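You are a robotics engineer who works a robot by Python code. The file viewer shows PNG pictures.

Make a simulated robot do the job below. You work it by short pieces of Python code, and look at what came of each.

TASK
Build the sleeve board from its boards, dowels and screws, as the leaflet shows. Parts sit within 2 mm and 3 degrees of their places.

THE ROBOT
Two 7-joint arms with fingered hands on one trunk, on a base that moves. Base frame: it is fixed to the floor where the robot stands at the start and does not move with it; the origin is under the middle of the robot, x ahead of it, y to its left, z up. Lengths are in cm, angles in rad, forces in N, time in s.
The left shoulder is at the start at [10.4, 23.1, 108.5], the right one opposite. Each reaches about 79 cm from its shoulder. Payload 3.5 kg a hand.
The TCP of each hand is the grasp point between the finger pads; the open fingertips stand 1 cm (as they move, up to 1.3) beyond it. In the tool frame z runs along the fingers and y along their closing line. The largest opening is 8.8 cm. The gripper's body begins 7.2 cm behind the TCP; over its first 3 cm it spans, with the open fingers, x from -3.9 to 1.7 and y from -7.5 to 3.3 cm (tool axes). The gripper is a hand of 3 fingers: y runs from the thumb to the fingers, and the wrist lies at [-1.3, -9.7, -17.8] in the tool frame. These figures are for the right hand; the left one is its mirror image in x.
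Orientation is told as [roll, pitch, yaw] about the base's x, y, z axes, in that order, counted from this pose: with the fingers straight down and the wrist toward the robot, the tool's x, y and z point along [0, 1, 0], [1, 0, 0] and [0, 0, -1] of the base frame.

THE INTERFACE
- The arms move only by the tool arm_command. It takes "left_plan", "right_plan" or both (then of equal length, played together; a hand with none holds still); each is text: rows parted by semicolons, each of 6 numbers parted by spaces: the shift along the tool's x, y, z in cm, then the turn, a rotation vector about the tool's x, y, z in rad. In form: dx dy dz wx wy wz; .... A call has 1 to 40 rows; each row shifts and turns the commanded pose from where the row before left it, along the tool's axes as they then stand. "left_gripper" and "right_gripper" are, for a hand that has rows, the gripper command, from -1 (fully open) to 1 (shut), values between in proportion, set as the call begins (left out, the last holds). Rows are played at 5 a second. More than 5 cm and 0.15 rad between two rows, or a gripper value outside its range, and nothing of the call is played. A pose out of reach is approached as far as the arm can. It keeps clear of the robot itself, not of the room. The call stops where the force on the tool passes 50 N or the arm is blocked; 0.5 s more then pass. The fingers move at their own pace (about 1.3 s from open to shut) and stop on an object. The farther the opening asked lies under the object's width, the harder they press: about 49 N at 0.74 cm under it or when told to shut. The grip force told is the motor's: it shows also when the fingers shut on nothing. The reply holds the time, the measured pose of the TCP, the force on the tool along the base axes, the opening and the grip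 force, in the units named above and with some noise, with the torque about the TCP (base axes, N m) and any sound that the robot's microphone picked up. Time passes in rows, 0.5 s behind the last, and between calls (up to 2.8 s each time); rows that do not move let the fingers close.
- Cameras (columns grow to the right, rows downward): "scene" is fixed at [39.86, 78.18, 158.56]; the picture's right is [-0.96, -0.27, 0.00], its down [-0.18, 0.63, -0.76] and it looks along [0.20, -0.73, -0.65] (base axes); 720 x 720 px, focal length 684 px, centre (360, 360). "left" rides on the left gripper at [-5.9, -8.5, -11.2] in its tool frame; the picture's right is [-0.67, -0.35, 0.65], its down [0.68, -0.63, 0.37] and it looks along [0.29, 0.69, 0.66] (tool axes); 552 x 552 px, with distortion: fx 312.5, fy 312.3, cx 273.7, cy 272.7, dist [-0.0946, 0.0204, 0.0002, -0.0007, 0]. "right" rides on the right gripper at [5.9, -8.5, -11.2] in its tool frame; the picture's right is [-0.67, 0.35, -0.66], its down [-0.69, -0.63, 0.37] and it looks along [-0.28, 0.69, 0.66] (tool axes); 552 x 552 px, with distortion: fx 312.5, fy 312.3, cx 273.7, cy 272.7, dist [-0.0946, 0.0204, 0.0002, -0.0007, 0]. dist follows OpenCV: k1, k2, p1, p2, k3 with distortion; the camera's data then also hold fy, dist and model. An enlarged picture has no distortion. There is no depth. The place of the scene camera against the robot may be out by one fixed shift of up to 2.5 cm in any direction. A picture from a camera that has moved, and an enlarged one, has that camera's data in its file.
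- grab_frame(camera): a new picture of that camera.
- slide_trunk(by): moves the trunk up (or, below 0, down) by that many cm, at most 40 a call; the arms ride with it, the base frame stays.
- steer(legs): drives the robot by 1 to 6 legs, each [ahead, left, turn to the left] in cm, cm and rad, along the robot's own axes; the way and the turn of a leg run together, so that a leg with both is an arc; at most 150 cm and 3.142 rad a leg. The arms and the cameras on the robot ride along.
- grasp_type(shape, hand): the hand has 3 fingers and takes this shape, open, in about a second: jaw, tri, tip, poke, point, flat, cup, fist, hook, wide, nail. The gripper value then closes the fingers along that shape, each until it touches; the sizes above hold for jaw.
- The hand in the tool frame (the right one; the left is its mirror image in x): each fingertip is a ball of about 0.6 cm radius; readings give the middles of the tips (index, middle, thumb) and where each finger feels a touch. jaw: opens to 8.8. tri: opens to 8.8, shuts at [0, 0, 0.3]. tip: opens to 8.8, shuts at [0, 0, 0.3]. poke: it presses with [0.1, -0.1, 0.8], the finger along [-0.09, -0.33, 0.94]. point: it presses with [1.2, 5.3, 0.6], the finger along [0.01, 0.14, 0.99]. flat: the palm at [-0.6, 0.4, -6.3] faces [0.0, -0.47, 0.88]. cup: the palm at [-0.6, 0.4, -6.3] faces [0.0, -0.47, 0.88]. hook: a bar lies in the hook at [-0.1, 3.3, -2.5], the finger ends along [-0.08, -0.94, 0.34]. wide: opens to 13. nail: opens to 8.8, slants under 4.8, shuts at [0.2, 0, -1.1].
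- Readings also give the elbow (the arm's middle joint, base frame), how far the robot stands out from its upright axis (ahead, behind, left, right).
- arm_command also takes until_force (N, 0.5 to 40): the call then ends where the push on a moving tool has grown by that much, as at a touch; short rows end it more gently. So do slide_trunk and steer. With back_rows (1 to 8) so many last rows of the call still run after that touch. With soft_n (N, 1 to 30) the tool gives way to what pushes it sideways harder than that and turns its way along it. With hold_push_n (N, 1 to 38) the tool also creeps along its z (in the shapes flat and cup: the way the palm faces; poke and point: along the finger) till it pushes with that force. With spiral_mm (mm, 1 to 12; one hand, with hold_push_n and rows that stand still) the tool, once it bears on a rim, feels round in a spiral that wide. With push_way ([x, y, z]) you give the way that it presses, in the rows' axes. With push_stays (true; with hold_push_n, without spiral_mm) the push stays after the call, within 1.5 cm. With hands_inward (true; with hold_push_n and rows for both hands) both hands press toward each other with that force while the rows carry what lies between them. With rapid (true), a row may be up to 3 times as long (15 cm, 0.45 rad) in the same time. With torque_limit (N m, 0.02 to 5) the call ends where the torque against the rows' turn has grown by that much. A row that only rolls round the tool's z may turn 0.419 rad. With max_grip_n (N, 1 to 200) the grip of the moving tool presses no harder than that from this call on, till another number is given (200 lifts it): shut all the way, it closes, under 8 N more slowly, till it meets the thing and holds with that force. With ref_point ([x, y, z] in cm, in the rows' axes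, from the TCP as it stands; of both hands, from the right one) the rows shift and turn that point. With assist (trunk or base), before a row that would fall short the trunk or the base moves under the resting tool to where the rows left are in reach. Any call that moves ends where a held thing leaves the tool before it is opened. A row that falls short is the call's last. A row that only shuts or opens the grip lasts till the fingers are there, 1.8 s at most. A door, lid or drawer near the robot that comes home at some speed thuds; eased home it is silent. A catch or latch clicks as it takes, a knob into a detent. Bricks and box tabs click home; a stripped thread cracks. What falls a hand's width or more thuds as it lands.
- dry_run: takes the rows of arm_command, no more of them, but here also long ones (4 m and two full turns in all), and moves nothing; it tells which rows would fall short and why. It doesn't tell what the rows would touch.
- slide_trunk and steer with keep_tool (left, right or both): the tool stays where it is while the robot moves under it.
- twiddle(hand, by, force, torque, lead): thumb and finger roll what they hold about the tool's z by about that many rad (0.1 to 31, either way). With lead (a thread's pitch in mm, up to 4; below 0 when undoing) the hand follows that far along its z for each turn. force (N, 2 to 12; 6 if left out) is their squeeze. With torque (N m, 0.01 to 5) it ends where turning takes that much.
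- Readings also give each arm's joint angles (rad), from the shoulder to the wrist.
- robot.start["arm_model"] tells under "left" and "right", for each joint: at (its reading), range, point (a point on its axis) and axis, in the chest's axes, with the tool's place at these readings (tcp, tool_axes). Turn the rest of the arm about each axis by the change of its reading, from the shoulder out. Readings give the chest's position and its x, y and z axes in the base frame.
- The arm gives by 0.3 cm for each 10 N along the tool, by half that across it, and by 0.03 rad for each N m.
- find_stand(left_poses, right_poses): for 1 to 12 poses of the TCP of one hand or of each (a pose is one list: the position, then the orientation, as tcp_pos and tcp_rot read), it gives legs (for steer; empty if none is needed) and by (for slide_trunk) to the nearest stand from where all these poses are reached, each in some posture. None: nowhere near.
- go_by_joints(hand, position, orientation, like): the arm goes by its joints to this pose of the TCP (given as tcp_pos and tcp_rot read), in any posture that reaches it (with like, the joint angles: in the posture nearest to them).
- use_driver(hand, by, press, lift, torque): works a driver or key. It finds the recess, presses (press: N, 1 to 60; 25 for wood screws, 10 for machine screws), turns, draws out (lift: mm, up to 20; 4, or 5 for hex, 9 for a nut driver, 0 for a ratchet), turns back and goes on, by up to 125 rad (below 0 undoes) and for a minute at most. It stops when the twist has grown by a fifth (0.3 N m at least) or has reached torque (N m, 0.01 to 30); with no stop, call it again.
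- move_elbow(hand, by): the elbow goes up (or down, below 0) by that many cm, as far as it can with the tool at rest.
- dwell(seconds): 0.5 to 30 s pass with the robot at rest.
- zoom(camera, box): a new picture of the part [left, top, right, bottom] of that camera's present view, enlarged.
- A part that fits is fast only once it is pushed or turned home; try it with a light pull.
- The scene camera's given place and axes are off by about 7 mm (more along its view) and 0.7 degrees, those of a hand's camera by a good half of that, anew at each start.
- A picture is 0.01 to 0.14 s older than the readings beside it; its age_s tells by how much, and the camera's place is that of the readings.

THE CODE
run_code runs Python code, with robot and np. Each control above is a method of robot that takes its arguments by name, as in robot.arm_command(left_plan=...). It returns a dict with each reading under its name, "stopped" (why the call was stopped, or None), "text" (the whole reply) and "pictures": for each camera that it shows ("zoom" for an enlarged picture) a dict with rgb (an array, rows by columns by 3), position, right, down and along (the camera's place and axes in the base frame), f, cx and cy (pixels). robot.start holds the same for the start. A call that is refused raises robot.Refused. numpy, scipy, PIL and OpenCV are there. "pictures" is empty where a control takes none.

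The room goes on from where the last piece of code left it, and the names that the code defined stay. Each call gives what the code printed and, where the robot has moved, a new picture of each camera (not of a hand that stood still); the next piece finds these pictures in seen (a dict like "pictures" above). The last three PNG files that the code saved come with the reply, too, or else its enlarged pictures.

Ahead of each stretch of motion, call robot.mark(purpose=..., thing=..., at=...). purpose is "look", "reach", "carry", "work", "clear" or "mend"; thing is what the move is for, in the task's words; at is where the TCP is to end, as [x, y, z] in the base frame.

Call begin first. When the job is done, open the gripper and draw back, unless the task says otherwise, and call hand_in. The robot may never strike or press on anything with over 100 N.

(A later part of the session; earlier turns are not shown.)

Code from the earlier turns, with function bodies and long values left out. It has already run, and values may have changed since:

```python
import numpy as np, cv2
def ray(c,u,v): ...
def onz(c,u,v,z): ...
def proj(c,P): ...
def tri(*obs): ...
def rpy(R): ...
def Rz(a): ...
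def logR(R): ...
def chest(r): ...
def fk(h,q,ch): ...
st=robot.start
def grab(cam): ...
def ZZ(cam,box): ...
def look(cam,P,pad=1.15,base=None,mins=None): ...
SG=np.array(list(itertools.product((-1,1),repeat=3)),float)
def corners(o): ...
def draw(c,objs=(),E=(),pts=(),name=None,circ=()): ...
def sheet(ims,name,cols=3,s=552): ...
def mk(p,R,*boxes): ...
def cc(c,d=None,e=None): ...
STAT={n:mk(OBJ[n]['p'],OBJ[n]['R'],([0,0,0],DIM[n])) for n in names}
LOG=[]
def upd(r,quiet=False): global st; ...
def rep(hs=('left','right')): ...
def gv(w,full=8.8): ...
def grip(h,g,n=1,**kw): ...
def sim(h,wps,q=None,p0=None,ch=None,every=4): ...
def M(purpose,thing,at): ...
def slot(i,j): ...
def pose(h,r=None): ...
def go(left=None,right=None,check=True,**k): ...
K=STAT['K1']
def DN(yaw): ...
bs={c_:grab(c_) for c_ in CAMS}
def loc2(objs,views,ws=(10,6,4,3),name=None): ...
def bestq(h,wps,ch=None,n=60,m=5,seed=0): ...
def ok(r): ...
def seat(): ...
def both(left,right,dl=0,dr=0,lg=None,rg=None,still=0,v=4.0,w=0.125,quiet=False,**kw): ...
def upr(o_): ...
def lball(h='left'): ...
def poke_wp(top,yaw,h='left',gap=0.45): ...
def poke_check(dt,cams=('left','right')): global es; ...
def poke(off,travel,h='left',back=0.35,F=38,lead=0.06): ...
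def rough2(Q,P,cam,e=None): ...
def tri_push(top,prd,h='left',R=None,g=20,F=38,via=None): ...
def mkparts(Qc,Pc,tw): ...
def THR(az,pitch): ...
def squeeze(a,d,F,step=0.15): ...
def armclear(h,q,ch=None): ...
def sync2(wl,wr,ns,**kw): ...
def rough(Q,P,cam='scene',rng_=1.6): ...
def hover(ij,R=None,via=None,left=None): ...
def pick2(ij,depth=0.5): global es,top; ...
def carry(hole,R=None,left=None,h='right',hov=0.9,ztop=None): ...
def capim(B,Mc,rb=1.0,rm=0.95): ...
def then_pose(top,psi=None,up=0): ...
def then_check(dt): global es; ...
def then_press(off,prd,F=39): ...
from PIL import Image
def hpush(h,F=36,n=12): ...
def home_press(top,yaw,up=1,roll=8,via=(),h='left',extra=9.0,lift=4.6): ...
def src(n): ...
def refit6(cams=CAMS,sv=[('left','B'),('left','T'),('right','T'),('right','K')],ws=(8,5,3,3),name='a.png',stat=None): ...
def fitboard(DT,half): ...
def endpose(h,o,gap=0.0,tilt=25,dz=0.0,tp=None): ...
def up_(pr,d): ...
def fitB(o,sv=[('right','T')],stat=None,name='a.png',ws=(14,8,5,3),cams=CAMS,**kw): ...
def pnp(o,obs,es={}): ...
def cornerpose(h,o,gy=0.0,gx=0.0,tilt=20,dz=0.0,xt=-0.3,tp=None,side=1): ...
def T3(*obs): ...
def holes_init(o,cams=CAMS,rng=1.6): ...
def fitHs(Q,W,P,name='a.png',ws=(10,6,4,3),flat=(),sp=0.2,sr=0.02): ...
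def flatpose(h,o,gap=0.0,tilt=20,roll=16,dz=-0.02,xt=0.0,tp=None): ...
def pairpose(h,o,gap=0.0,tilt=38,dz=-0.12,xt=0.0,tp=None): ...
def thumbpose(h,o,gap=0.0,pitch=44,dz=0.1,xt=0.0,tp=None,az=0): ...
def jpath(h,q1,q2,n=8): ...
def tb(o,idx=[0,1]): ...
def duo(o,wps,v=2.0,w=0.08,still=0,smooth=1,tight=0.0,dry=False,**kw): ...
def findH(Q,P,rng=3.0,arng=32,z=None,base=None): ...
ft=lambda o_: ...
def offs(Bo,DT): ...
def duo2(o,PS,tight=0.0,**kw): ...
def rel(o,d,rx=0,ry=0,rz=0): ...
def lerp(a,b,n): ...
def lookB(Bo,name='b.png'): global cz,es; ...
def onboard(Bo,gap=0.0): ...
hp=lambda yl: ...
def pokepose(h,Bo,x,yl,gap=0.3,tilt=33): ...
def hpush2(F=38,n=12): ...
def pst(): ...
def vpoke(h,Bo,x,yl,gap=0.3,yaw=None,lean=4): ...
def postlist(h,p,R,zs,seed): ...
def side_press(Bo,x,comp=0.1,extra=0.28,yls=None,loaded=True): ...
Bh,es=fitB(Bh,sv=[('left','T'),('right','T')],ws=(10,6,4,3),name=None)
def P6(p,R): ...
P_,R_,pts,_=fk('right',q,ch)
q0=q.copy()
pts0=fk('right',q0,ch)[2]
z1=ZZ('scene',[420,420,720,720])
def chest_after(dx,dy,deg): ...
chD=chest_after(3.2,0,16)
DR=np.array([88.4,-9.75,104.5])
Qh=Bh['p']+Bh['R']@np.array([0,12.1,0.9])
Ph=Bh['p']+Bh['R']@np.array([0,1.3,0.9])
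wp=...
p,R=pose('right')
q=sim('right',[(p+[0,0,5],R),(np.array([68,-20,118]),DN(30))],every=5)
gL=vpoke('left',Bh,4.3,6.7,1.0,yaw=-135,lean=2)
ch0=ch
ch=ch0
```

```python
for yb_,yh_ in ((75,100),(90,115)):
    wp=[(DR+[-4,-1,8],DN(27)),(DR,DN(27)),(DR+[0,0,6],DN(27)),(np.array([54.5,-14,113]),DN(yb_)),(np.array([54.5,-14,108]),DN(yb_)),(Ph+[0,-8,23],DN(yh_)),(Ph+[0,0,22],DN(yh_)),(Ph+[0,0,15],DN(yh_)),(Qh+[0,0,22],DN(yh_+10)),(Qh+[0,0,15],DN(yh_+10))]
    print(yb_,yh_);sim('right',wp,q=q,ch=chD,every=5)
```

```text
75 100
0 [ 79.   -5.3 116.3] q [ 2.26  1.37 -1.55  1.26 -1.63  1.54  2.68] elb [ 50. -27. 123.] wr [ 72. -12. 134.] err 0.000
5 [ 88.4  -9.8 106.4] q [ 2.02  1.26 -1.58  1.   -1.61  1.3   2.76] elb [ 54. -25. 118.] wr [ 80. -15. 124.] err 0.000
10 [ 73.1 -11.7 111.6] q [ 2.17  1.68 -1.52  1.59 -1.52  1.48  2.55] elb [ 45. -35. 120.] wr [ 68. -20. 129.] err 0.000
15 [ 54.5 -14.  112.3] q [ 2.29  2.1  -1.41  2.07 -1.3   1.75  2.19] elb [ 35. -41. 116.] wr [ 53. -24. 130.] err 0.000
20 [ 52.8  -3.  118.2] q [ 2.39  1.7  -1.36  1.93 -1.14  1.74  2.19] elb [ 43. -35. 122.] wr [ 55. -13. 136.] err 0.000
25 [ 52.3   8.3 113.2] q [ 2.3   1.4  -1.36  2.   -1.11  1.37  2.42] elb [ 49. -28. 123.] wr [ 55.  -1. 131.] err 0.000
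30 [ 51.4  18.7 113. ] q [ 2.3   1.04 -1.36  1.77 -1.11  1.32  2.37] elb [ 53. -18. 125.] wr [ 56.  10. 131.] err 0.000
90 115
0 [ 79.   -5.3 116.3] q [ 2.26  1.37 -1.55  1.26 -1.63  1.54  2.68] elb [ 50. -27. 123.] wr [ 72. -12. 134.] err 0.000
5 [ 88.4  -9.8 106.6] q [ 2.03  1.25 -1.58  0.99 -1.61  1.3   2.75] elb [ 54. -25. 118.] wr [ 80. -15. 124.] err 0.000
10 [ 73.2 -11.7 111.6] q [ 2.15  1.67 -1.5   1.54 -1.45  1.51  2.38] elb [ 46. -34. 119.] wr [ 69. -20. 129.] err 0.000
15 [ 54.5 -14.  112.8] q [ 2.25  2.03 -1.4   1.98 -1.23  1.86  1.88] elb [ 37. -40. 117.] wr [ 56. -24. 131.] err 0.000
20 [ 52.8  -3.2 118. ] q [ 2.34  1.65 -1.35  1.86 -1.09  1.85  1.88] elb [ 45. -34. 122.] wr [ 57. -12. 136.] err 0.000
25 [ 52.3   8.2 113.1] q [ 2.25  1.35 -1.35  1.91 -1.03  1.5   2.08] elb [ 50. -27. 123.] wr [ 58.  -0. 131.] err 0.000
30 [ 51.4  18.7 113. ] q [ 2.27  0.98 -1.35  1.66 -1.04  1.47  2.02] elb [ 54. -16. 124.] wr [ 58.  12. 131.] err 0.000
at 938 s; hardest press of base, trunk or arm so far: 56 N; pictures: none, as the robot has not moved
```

```python
pl,Rl=pose('left');pr,Rr=pose('right');off=np.array([0,0,1.45])
gL=vpoke('left',Bh,4.3,6.7,1.8,yaw=-130,lean=2)
M('reach','electric driver',[79,-8,117])
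both([(pl+off+[0,0,2.0],Rl,1.2),(pl+off+[0,0,2.5],Rl,0.25),up_(gL,off)],[(pr+off+[0,0,3],Rr,1.5),(np.array([66,-20,118]),DN(25))],quiet=True)
upd(robot.grasp_type(shape='jaw',hand='right'),True)
r=upd(robot.steer(legs=[[3.2,0,0.28]],keep_tool='left'),True);rep();print(st['robot x, y, heading'],st['stands out'],st['chest position']);pst()
```

```text
t 945.9 stopped: None
  left [56.49, 13.06, 100.23] [  -6.5  -20.7 -124.3] F [0.0, 0.0, 0.4] M [-0.01, 0.03, 0.01] w 0.0 gf 0.0 elb [45.43, 42.26, 110.85] q [ 1.87  0.52 -1.23  1.18 -1.1   1.87  1.23]
  right [74.89, -2.82, 116.55] [-0.7  1.3 41.1] F [0.2, 0.1, -0.1] M [0.0, 0.0, 0.03] w 8.43 gf 0.1 elb [49.34, -27.87, 122.57] q [ 2.31  1.43 -1.49  1.48 -1.7   1.61  2.82]
  | hardest press of base, trunk or arm so far: 56 N
  | stops so far: 5, the hardest at 51 N
[12.34, 7.66, 0.269] [63.6, 26.3, 31.2, 51.9] [17.31, 9.18, 106.35]
t 945.9 None []
  left ball [56.37 13.32 99.94] over post 1.51 F [0.0, 0.0, 0.4] tip [-0.22, -0.24, 0.25] None
  right ball [ 78.26   0.76 116.24] over post 17.81 F [0.2, 0.1, -0.1] tip [0.49, 4.9, 0.2] None
at 946 s; hardest press of base, trunk or arm so far: 56 N; pictures: scene, right, left
```

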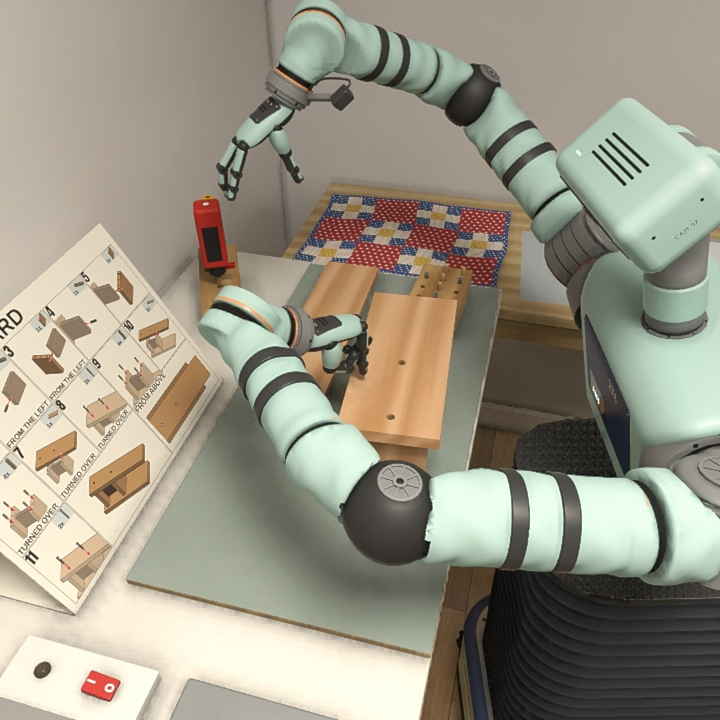

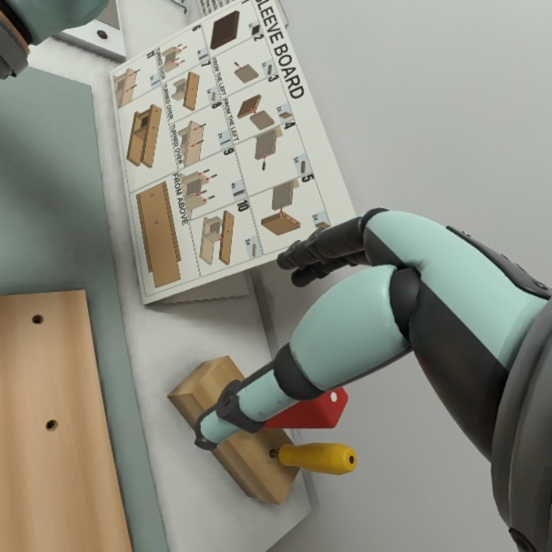

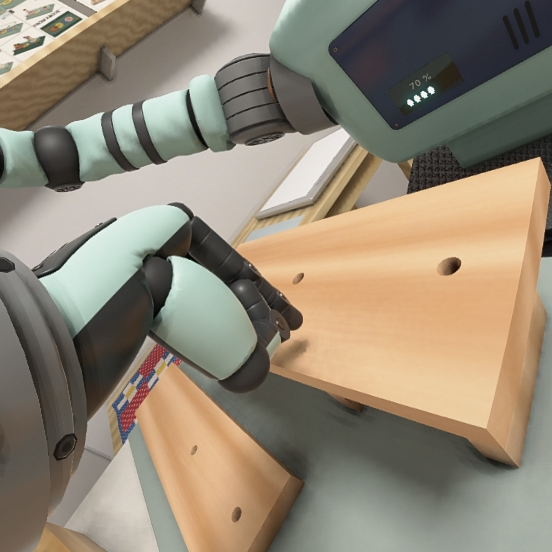

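```python
bs['scene']=grab('scene')
es=loc2({'T':STAT['T'],'D':STAT['D']},[('right','T')],name=None)
c1=look('scene',np.array([88.4,-9.75,104.5])+SG*[3,3,5.5],1.1,base=bs['scene']);c2=look('right',np.array([89.5,-12,100])+SG*[4,7,9],1.0)
Image.fromarray(np.hstack([c1['rgb'],np.pad(c2['rgb'],((0,168),(0,0),(0,0)))])).save('a.png')
```

```text
e right [0.037 0.025 0.022] [-0.7  1.5 -0.7]
  [('r:T', 2, 0.06)]
at 946 s; hardest press of base, trunk or arm so far: 56 N; pictures: a.png
```

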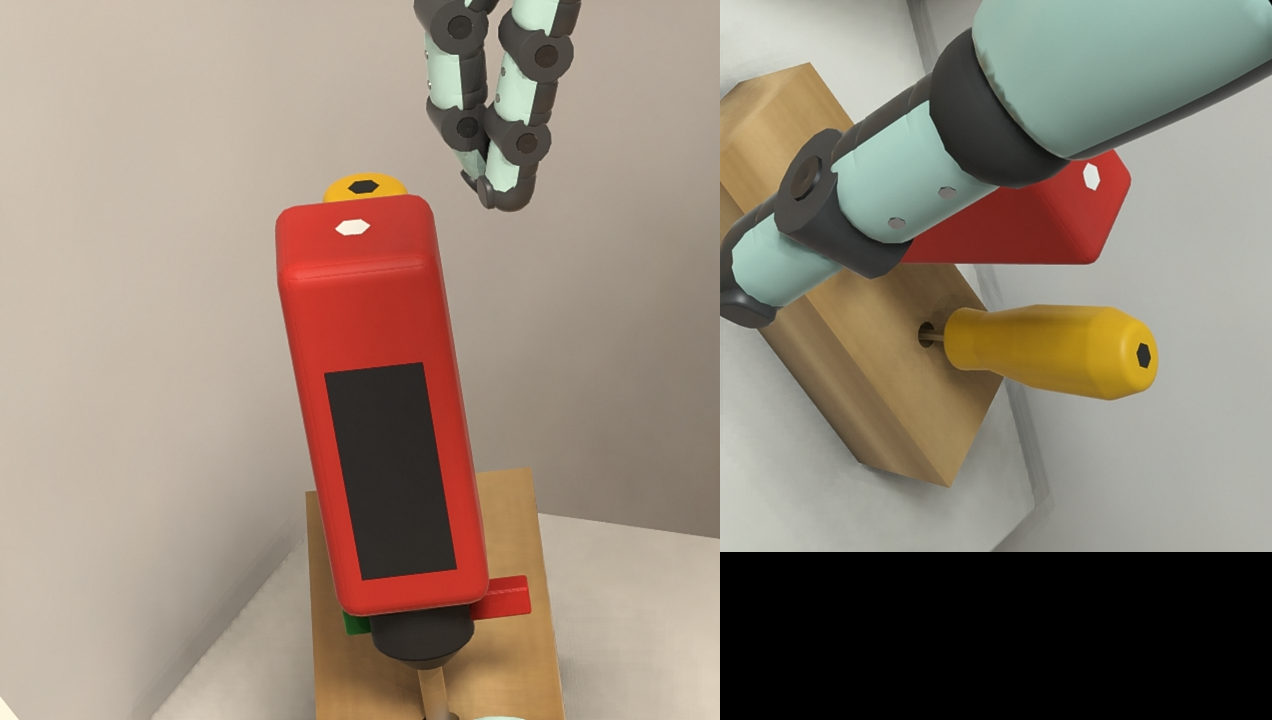

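```python
k1,k2=cc(c1),cc(c2,None,es['right'])
top,r_=tri((k1,352.5,227.5),(k2,1091-720,176));ytop,r2=tri((k1,363,187),(k2,1143.5-720,356));print(top,r_,ytop,r2)
RD=Rz(26.8)
for px in ((277,212),(432,200),(279,272),(440,262)): print(((onz(k1,*px,top[2]-0.15)-top)@RD).round(2))
for px in ((1130-720,178),(1096-720,263)): print(((onz(k2,*px,top[2]-0.15)-top)@RD).round(2))
def onplane(k,px,p0,n):
    o_,d_=ray(k,*px);return o_+d_*((p0-o_)@n)/(d_@n)
for px in ((324,373),(423,363),(362,580),(456,569),(352,615),(482,603)): print('face',((onplane(k1,px,top+RD[:,1]*2.0,RD[:,1])-top)@RD).round(2))
for px in ((430,668),(529,577),(531,613),(345,615),(374,640),(473,630)): print('axis plane',((onplane(k1,px,top,RD[:,1])-top)@RD).round(2))
```

```text
[ 88.267  -9.657 108.623] [0.055, 0.055] [ 91.968 -17.246 105.586] [0.061, 0.061]
[ 1.92 -1.51 -0.15]
[-2.15 -1.31 -0.15]
[ 1.94  1.88 -0.15]
[-2.19  2.23 -0.15]
[ 1.77 -1.77 -0.15]
[-1.83 -1.95 -0.15]
face [ 1.25  2.   -3.12]
face [-1.34  2.   -3.14]
face [ 1.21  2.   -9.54]
face [-1.35  2.   -9.53]
face [  1.64   2.   -10.62]
face [ -1.91   2.   -10.71]
axis plane [ -0.13  -0.   -13.9 ]
axis plane [ -3.26   0.   -11.28]
axis plane [ -3.17  -0.   -12.46]
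axis plane [  1.95   0.   -11.83]
axis plane [  1.28   0.   -12.76]
axis plane [ -1.49   0.   -12.8 ]
at 946 s; hardest press of base, trunk or arm so far: 56 N; pictures: none, as the robot has not moved
```

```python
DTOPP=top.copy();RG=DN(26.8);pG=DTOPP+[0,0,-4.2]-RG@np.array([-0.1,0,0])
DRV=mk(DTOPP-[0,0,5.5],RD,([0,0,0],[4.0,4.0,11.0]))
M('reach','electric driver',pG)
ok(go(right=[(DTOPP+[-1,0.5,4.5],RG),(pG+[0,0,5.2],RG,2.0),(pG,RG,1.2)],rg=gv(6.4)))
print(st['right_fingertips']);bs['scene']=grab('scene')
c2=look('right',np.array(DTOPP)+[0,0,-9]+SG*[3,3,9],1.0);c1=look('scene',np.array([88.4,-9.75,104.5])+SG*[4,4,6.5],1.1,base=bs['scene'])
sheet([draw(c1,[DRV]),draw(c2,[DRV])],'a.png')
```

```text
rows 12
t 948.9 stopped: None
  right [88.17, -9.48, 104.41] [ 0.2 -0.3 26.9] F [-0.2, -0.2, 0.2] M [-0.01, 0.0, -0.02] w 6.23 gf 0.1 elb [53.43, -26.27, 117.2] q [ 1.96  1.32 -1.48  1.12 -1.69  1.28  2.83]
  | right joints allow a turn about the tool's z of: [0.0, -0.698]
  | hardest press of base, trunk or arm so far: 56 N
  | stops so far: 5, the hardest at 51 N
[[0.53, 3.79, 0.28], [-0.89, 3.73, 0.32], [-0.01, -3.96, 0.2]]
at 949 s; hardest press of base, trunk or arm so far: 56 N; pictures: scene, right, a.png
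```

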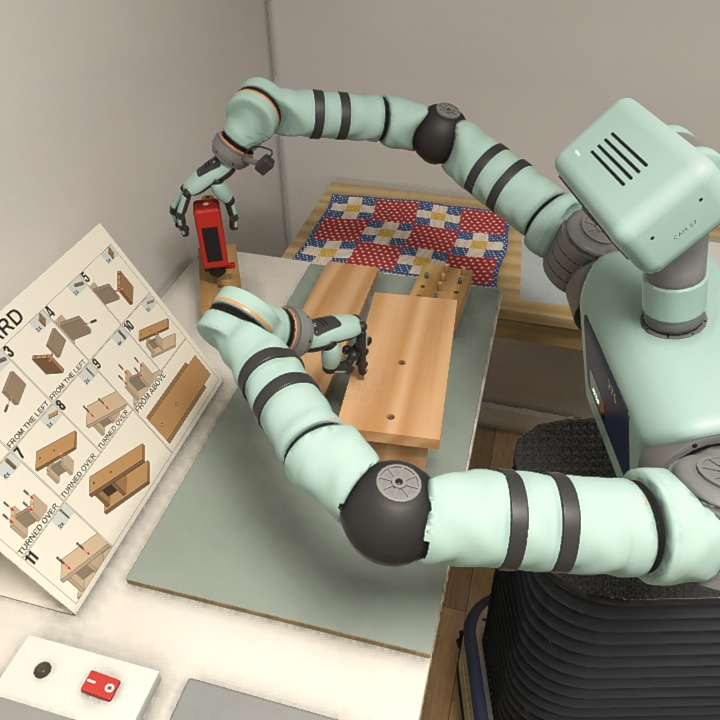

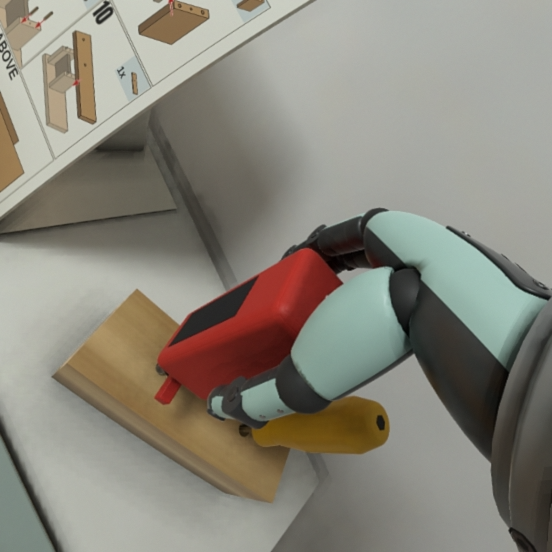

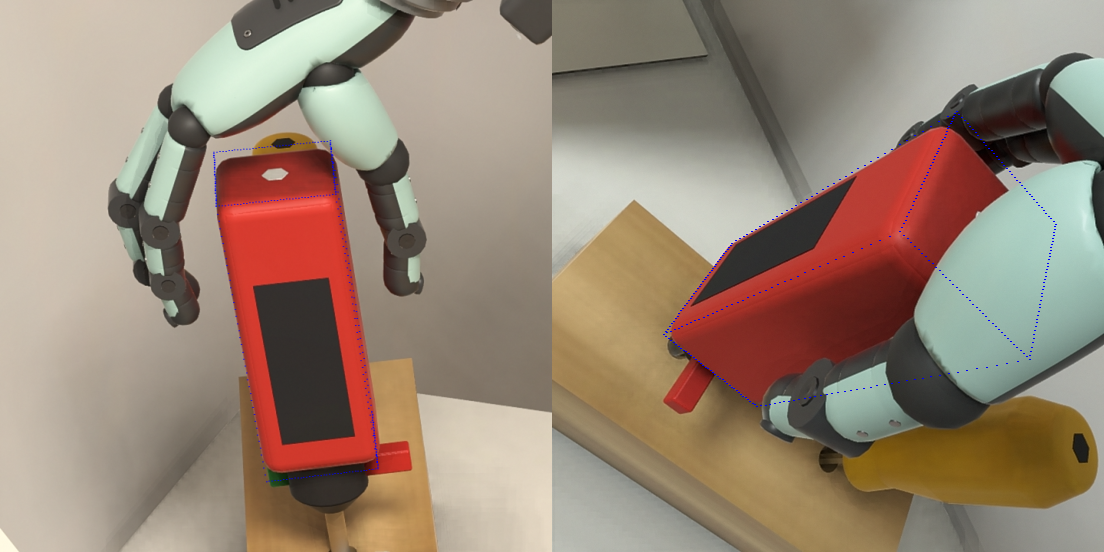

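```python
M('reach','electric driver',pG);grip('right',1,1,max_grip_n=200);print(LOG[-1].get('right_touch'))
p,R=pose('right');M('carry','electric driver',p+[0,0,7.5])
ok(go(right=[(p+[0,0,7.5],R,1.5)]));print(st['right_fingertips'],LOG[-1].get('right_touch'))
bs['scene']=grab('scene');p,R=pose('right')
c1=look('scene',p+[0,0,-7]+SG*[4,4,12],1.05,base=bs['scene']);c2=look('right',p+[0,0,-5]+SG*[3,3,10],1.0)
D1=dict(DRV,p=DRV['p']+[0,0,7.5]);sheet([draw(c1,[D1]),draw(c2,[D1])],'a.png',s=720)
```

```text
t 950.4 stopped: None
  right [88.17, -9.48, 104.4] [ 0.2 -0.3 26.9] F [-0.8, 0.2, -0.6] M [0.01, 0.03, 0.05] w 3.56 gf 49.3 elb [53.7, -26.69, 116.88] q [ 1.96  1.32 -1.48  1.12 -1.69  1.28  2.83]
  | right_touch: [[0.48, 2.01, 0.3], [-0.94, 2.05, 0.3], [-0.03, -2.14, 0.24]]
  | right joints allow a turn about the tool's z of: [0.0, -0.698]
  | hardest press of base, trunk or arm so far: 56 N
  | stops so far: 5, the hardest at 51 N
  tips [[0.51, 2.26, 0.32], [-0.99, 2.4, 0.32], [0.02, -2.52, 0.17]]
[[0.48, 2.01, 0.3], [-0.94, 2.05, 0.3], [-0.03, -2.14, 0.24]]
rows 7
t 952.2 stopped: None
  right [88.34, -9.48, 111.91] [ 0.2 -0.3 26.9] F [0.2, 0.6, -3.8] M [0.02, 0.01, 0.0] w 2.57 gf 48.8 elb [53.78, -23.65, 120.1] q [ 2.11  1.24 -1.5   0.91 -1.72  1.49  2.67]
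  | right_touch: [[0.65, 1.99, 0.3], [-0.87, 1.97, 0.26], [0.05, -2.31, 0.35]]
  | right joints allow a turn about the tool's z of: [0.175, -0.349]
  | hardest press of base, trunk or arm so far: 56 N
  | stops so far: 5, the hardest at 51 N
[[0.6, 2.22, 0.36], [-0.76, 2.22, 0.24], [0.0, -2.48, 0.25]] [[0.65, 1.99, 0.3], [-0.87, 1.97, 0.26], [0.05, -2.31, 0.35]]
at 952 s; hardest press of base, trunk or arm so far: 56 N; pictures: scene, right, a.png
```

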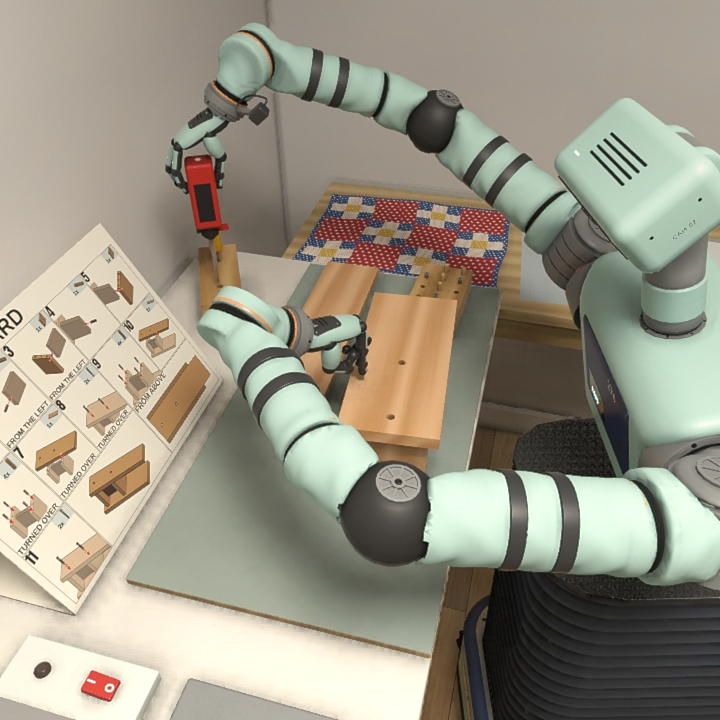

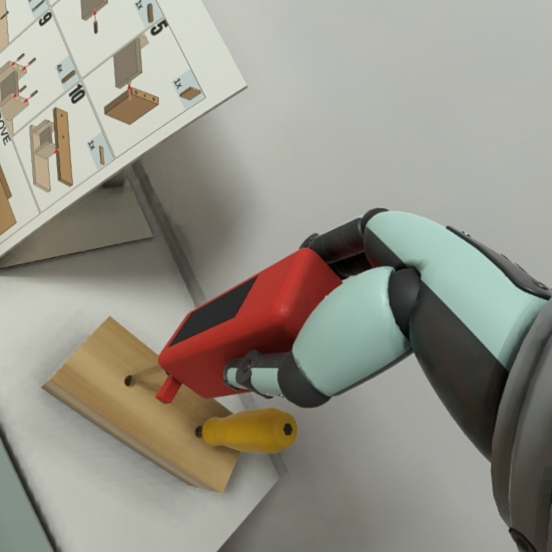

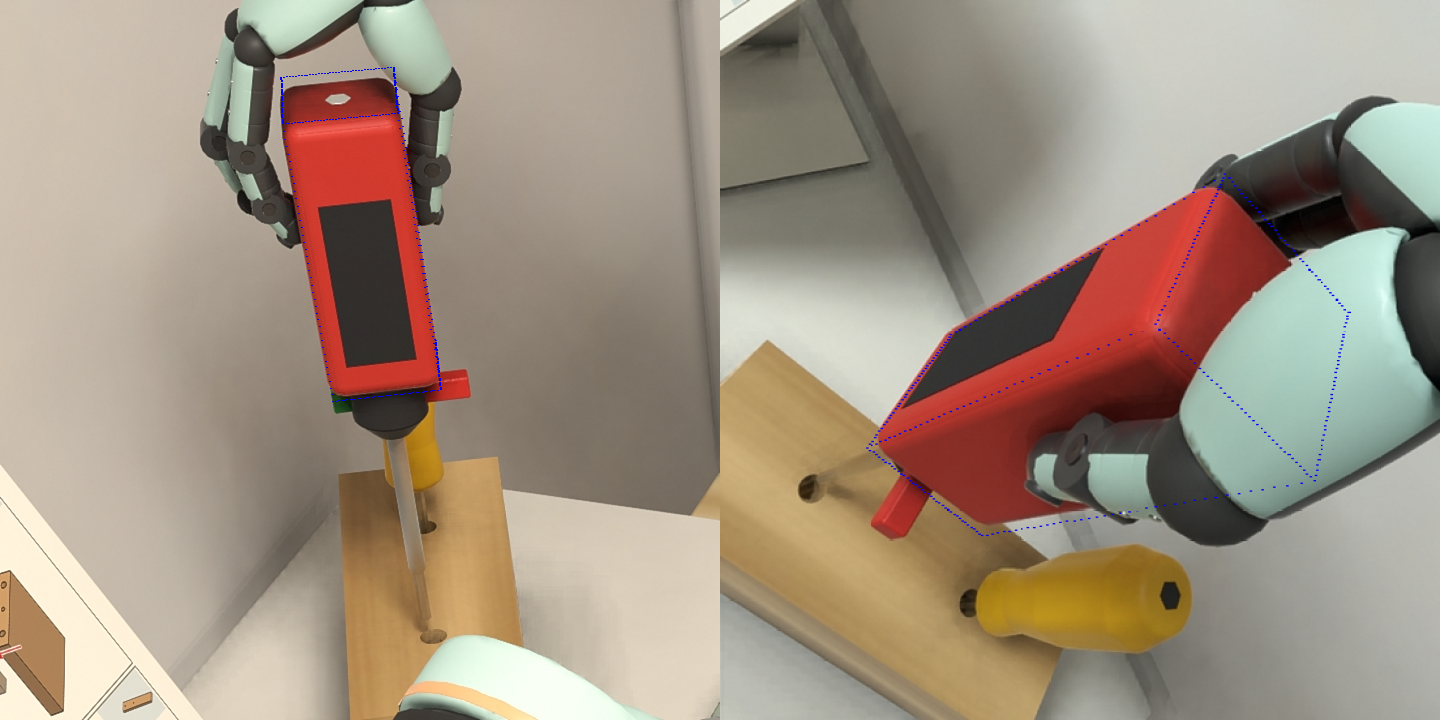

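```python
hole=np.array([88.27,-9.66,92.97]);c1=look('scene',hole+[0,0,1]+SG*1.5,1.0,base=bs['scene']);c2=look('right',hole+[0,0,1]+SG*1.5,1.0)
es=loc2({'D':STAT['D']},[('right','D')],name=None) if False else es
Image.fromarray(np.hstack([c1['rgb'],np.pad(c2['rgb'],((0,168),(0,0),(0,0)))])).save('a.png')
```

```text
at 952 s; hardest press of base, trunk or arm so far: 56 N; pictures: a.png
```

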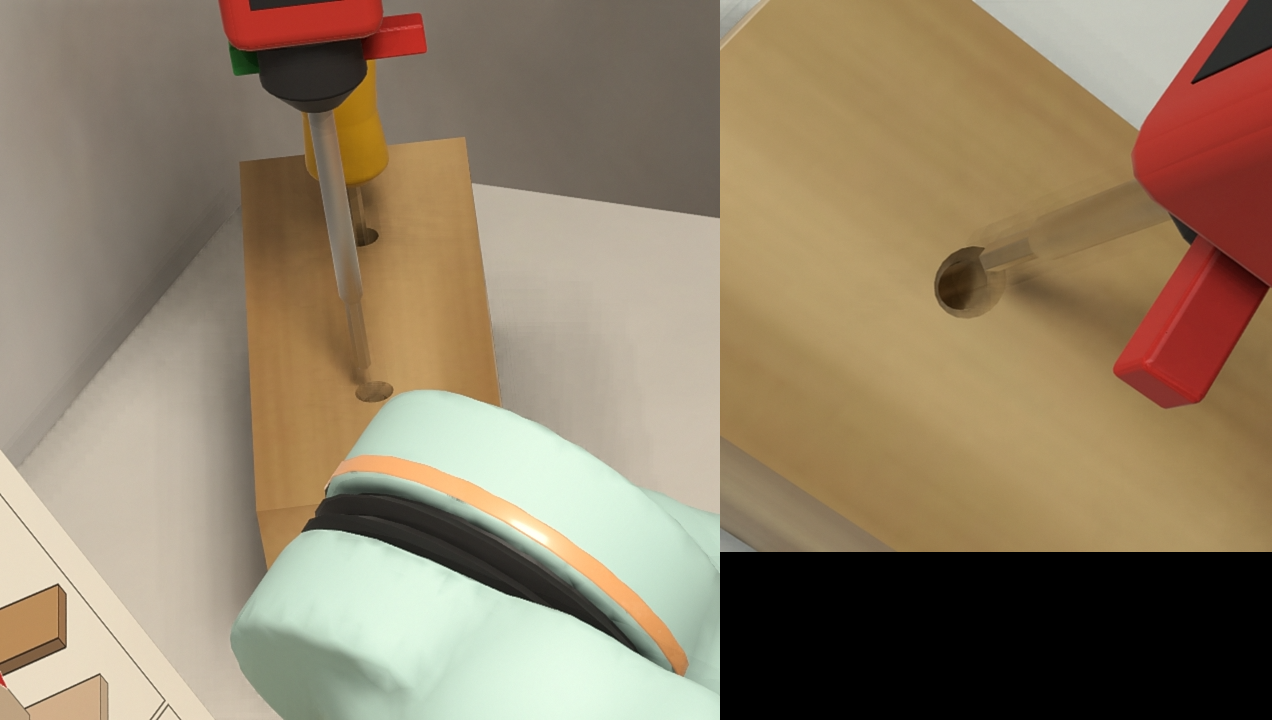

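```python
k1,k2=cc(c1),cc(c2)
RH,r_=tri((k1,374.5,392),(k2,970-720,282));tp,r2=tri((k1,363.5,368),(k2,986-720,262));print(RH,r_,tp,r2)
p,R=pose('right');TIPL=R.T@(tp-p);print('tip in tool',TIPL)
sh=onplane(k1,(320,112),tp,RD[:,1]);print('nose',sh,R.T@(sh-p))
print(K['p'],np.degrees(logR(K['R'])))
cK=look('scene',corners(K),1.25,base=bs['scene']);Image.fromarray(np.array(draw(cK,[K]))).save('a.png')
```

```text
[88.066 -9.629 92.941] [0.008, 0.008] [88.123 -9.415 93.888] [0.035, 0.035]
tip in tool [ 0.084 -0.272 18.021]
nose [ 88.164  -9.394 102.277] [ 0.118 -0.176  9.633]
[ 51.605 -19.965  89.471] [ 0.     0.    -2.879]
at 952 s; hardest press of base, trunk or arm so far: 56 N; pictures: a.png
```

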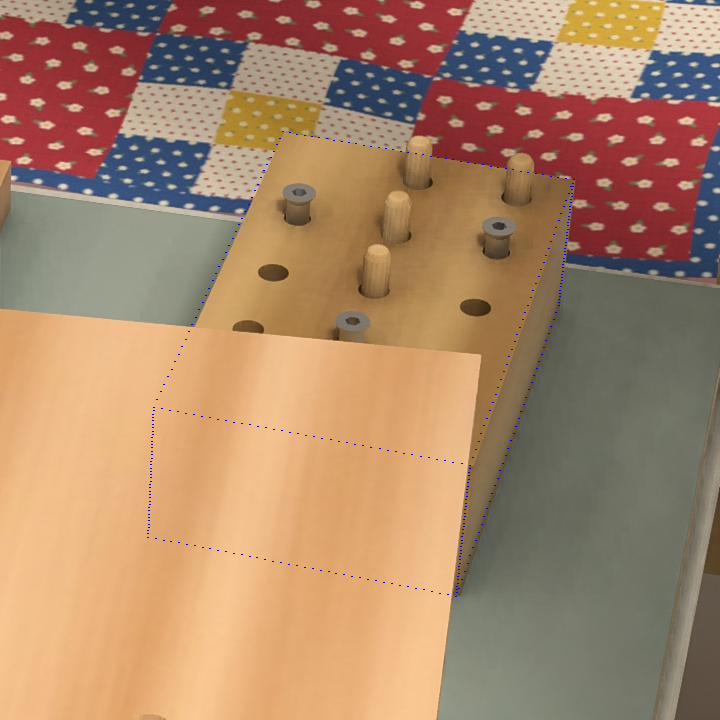

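```python
def tippose(X,yaw): R_=DN(yaw);return np.array(X,float)-R_@TIPL,R_
HEAD=lambda i,j: slot(i,j)+[0,0,0.9]
p,R=pose('right');S1=HEAD(1,-1);g=tippose(S1+[0,0,1.3],85)
M('carry','electric driver',g[0])
ok(go(right=[(p+[-0.3,0,2.2],R,1.5),(p+[-6,-1,3.5],R),up_(g,[1,0,3]),g+(1.2,)],v=4.0))
bs['scene']=grab('scene')
def twoview(X,cams=('scene','right'),r=1.5,name='a.png'):
    cs_=[look(c_,np.array(X)+SG*r,1.0,base=bs['scene'] if c_=='scene' else None,mins=None) for c_ in cams]
    Image.fromarray(np.hstack([np.pad(c_['rgb'],((0,720-c_['rgb'].shape[0]),(0,0),(0,0))) for c_ in cs_])).save(name);return cs_
es=loc2({'K':K,'T':STAT['T']},[('right','K'),('right','T')],name='b.png')
cz=twoview(S1+[0,0,0.6]);p,R=pose('right')
for c_ in cz: print(proj(cc(c_,None,es.get(c_['cam'])),np.array([S1,p+R@TIPL])).round().tolist())
```

```text
rows 16
t 955.8 stopped: None
  right [54.54, -22.71, 112.35] [ 0.   0.3 84.9] F [1.0, 0.2, -3.0] M [0.03, 0.0, 0.01] w 2.37 gf 49.1 elb [32.42, -40.93, 113.85] q [ 2.28  2.21 -1.42  1.86 -1.42  2.15  1.6 ]
  | right_touch: [[0.64, 1.77, 0.32], [-0.89, 2.14, 0.37], [-0.53, -2.2, 0.15]]
  | right joints allow a turn about the tool's z of: [1.222, -0.698]
  | hardest press of base, trunk or arm so far: 56 N
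  | stops so far: 5, the hardest at 51 N
 e right [0.035 0.008 0.033] [-2.5  0.8  0.2]
  [('r:K', 6, 0.14), ('r:T', 6, 0.66)]
[[363.0, 378.0], [367.0, 331.0]]
[[275.0, 273.0], [309.0, 257.0]]
at 956 s; hardest press of base, trunk or arm so far: 56 N; pictures: scene, right, b.png, a.png
```

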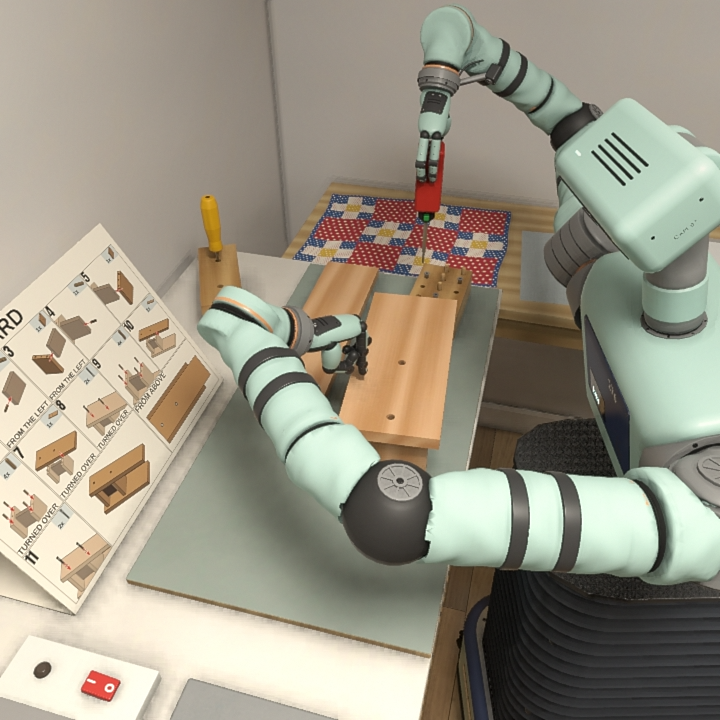

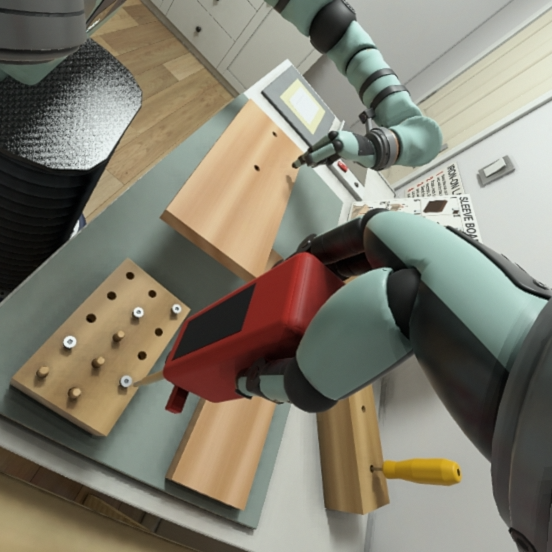

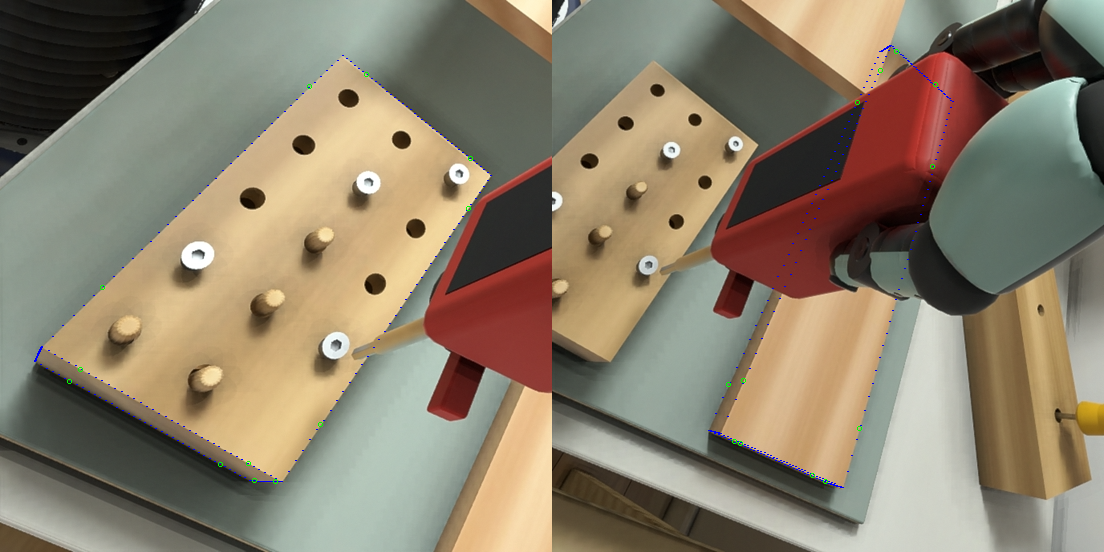

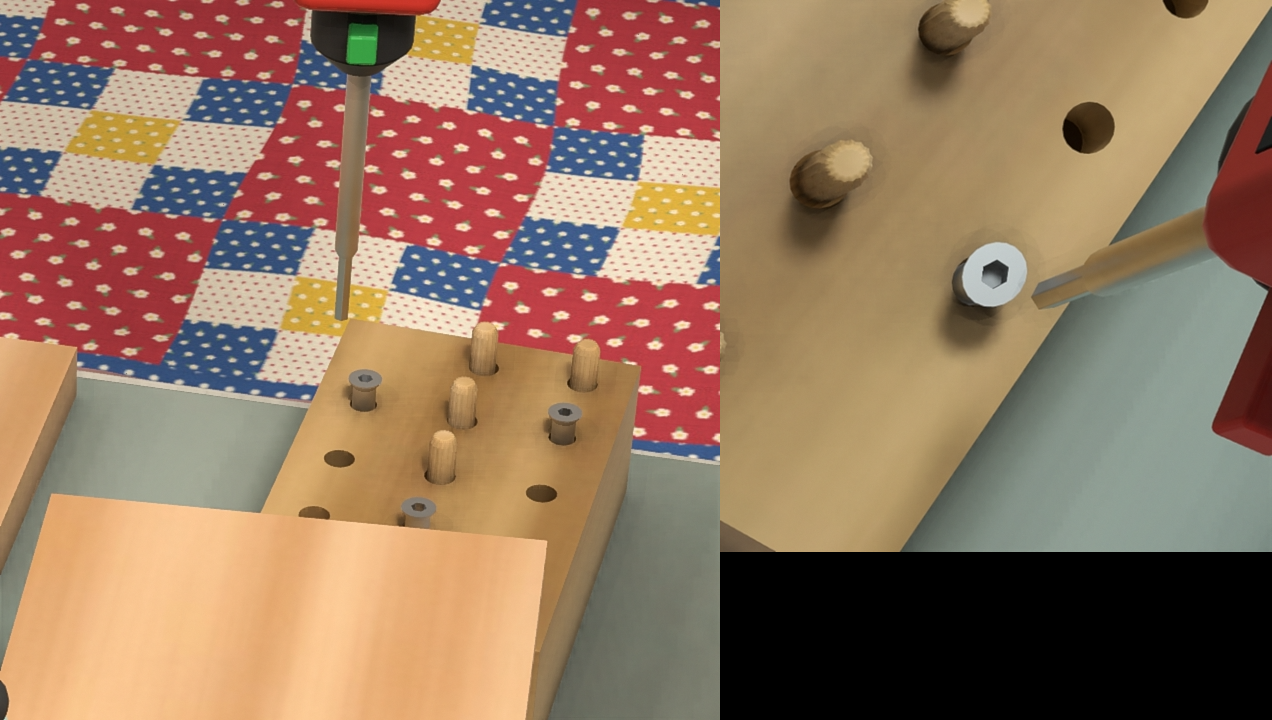

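```python
k1,k2=cc(cz[0]),cc(cz[1],None,es['right'])
hd,r_=tri((k1,365,379.5),(k2,995-720,274.5));tp,r2=tri((k1,342,318),(k2,1038-720,300));print(hd,r_,tp,r2,'tip-head',tp-hd)
p,R=pose('right');print('tip in tool',R.T@(tp-p))
sh,r3=tri((k1,347,251),(k2,1095-720,274));print('shank end',R.T@(sh-p),r3)
ns=onplane(k1,(360,75),tp,np.array([0,1.,0]));print('nose',R.T@(ns-p))
r=upd(robot.dwell(seconds=1.0),True);print(st['clock'],st['right_fingertips'],r.get('right_touch'));cz=twoview(S1+[0,0,0.6])
```

```text
[ 54.428 -23.127  92.632] [0.051, 0.051] [ 55.078 -23.53   94.334] [0.172, 0.172] tip-head [ 0.65  -0.403  1.702]
tip in tool [-0.609 -0.66  18.02 ]
shank end [-0.554 -0.566 15.666] [0.176, 0.176]
nose [-0.697 -0.7    9.941]
956.8 [[0.31, 2.14, 0.29], [-0.93, 1.92, 0.27], [1.0, -2.48, 0.21]] [[0.41, 1.78, 0.34], [-0.92, 1.65, 0.34], [0.87, -2.32, 0.13]]
at 957 s; hardest press of base, trunk or arm so far: 56 N; pictures: scene, a.png
```

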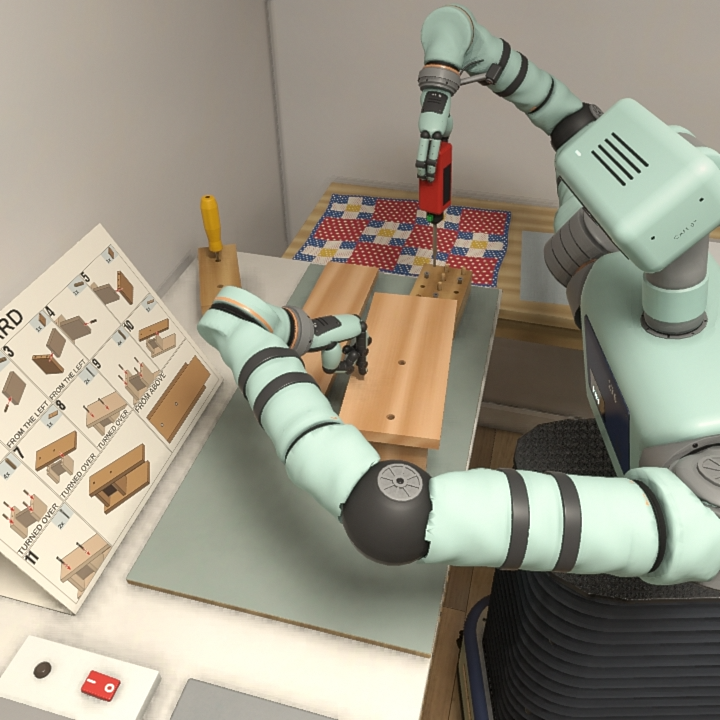

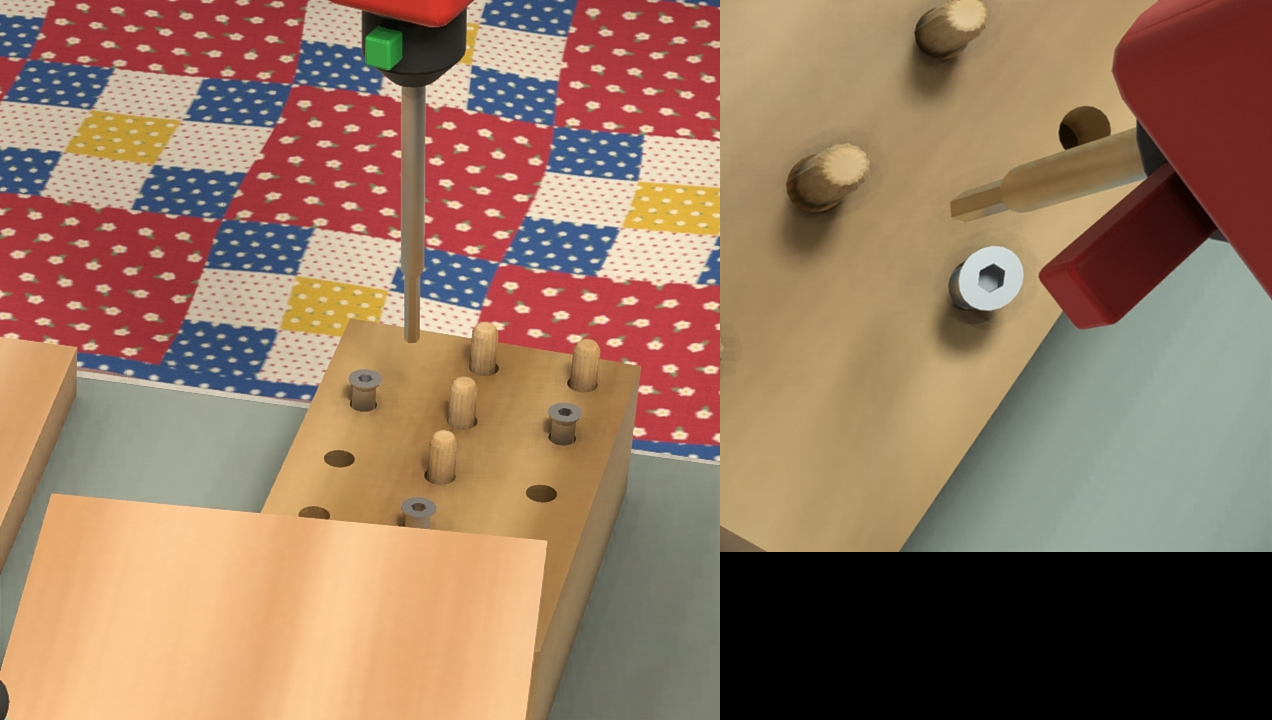

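```python
M('mend','electric driver',pose('right')[0])
grip('right',1,2,max_grip_n=18)
for i_ in range(2):
    r=upd(robot.dwell(seconds=0.5),True);print(st['clock'],st['right_fingertips'],st['right_gripper_force'],st['right_grip_width'],r.get('right_touch'))
cz=twoview(S1+[0,0,0.6])
```

```text
t 957.7 stopped: None
  right [54.55, -22.74, 112.37] [ 0.   0.3 84.9] F [0.0, -0.4, -3.9] M [0.0, -0.01, 0.01] w 2.7 gf 19.1 elb [32.56, -40.99, 113.89] q [ 2.28  2.21 -1.42  1.86 -1.42  2.15  1.6 ]
  | right_touch: [[0.53, 1.72, 0.33], [-0.76, 1.94, 0.32], [-0.32, -2.3, 0.22]]
  | right joints allow a turn about the tool's z of: [1.222, -0.698]
  | hardest press of base, trunk or arm so far: 56 N
  | stops so far: 5, the hardest at 51 N
  tips [[0.62, 2.07, 0.29], [-0.76, 2.31, 0.25], [-0.45, -2.73, 0.21]]
958.2 [[0.44, 2.25, 0.29], [-0.92, 2.22, 0.27], [-0.03, -2.74, 0.17]] 18.1 3.08 [[0.46, 1.92, 0.35], [-0.9, 1.95, 0.29], [0.0, -2.28, 0.28]]
958.7 [[0.5, 2.24, 0.39], [-0.92, 2.22, 0.27], [-0.03, -2.74, 0.17]] 18.4 3.16 [[0.52, 1.94, 0.33], [-0.93, 1.86, 0.3], [-0.02, -2.28, 0.18]]
at 959 s; hardest press of base, trunk or arm so far: 56 N; pictures: scene, right, a.png
```

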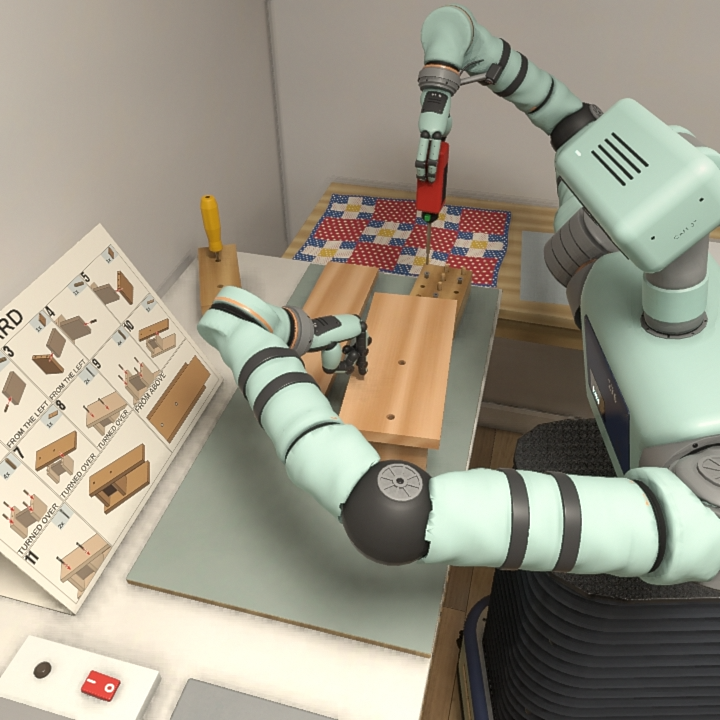

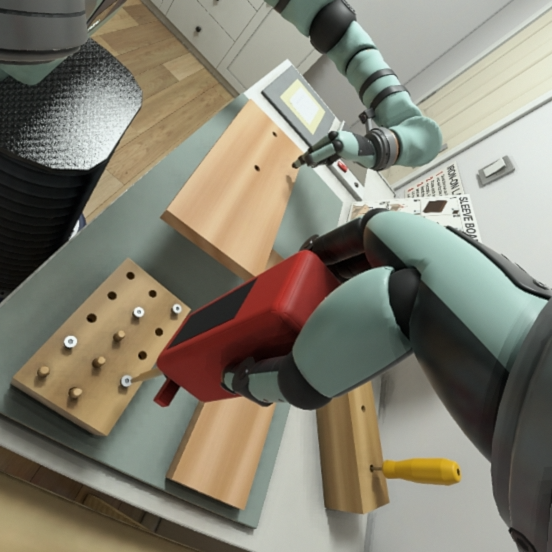

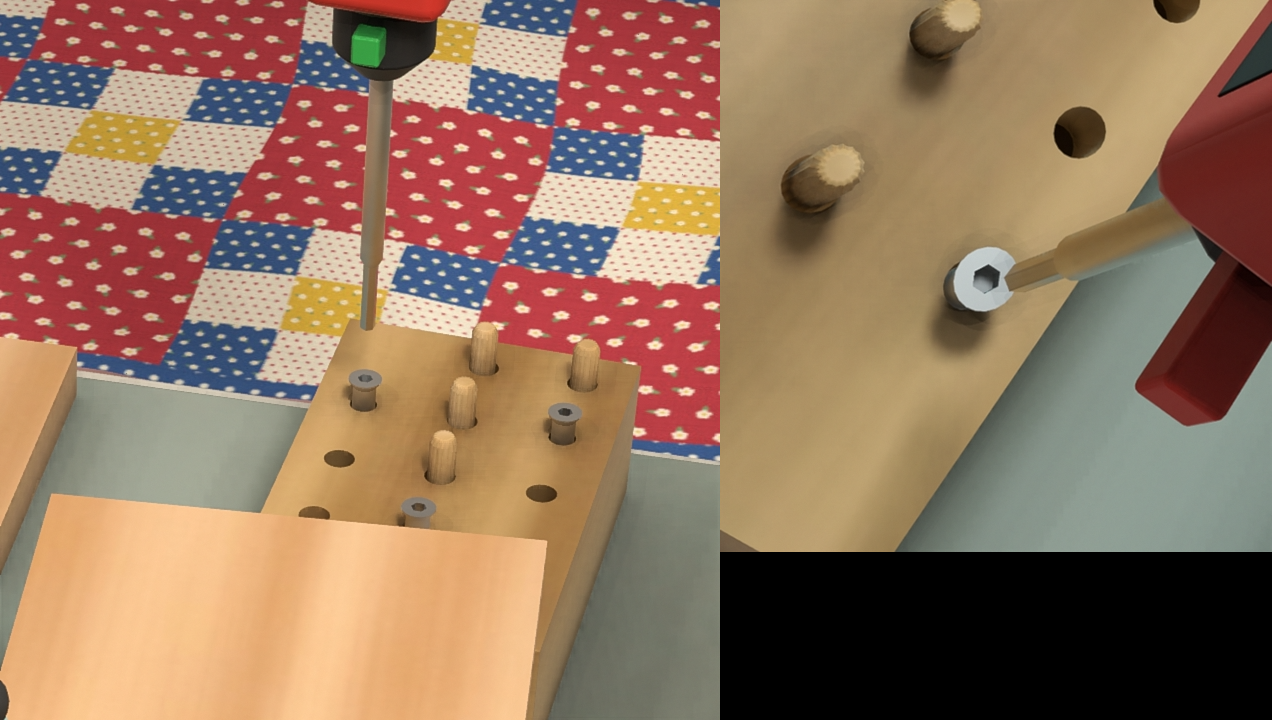

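```python
es=loc2({'K':K},[('right','K')],name=None)
k1,k2=cc(cz[0]),cc(cz[1],None,es['right'])
hd,r_=tri((k1,365,379.5),(k2,987-720,279));tp,r2=tri((k1,367,327.5),(k2,1010-720,282));print(hd,r_,tp,r2,'tip-head',tp-hd)
p,R=pose('right');print('tip in tool',R.T@(tp-p))
sh,r3=tri((k1,372,261),(k2,1066-720,259));print('shank end',R.T@(sh-p),r3)
ns=onplane(k1,(381,79),tp,np.array([0,1.,0]));print('nose',R.T@(ns-p))
```

```text
e right [0.054 0.007 0.026] [-2.4  2.3  1.4]
  [('r:K', 6, 0.11)]
[ 54.434 -23.127  92.634] [0.057, 0.057] [ 54.467 -23.392  94.255] [0.003, 0.003] tip-head [ 0.033 -0.265  1.621]
tip in tool [ 0.024 -0.548 18.119]
shank end [ 0.048 -0.497 15.805] [0.011, 0.011]
nose [-0.05  -0.59   9.926]
at 959 s; hardest press of base, trunk or arm so far: 56 N; pictures: 2969_zoom.png
```

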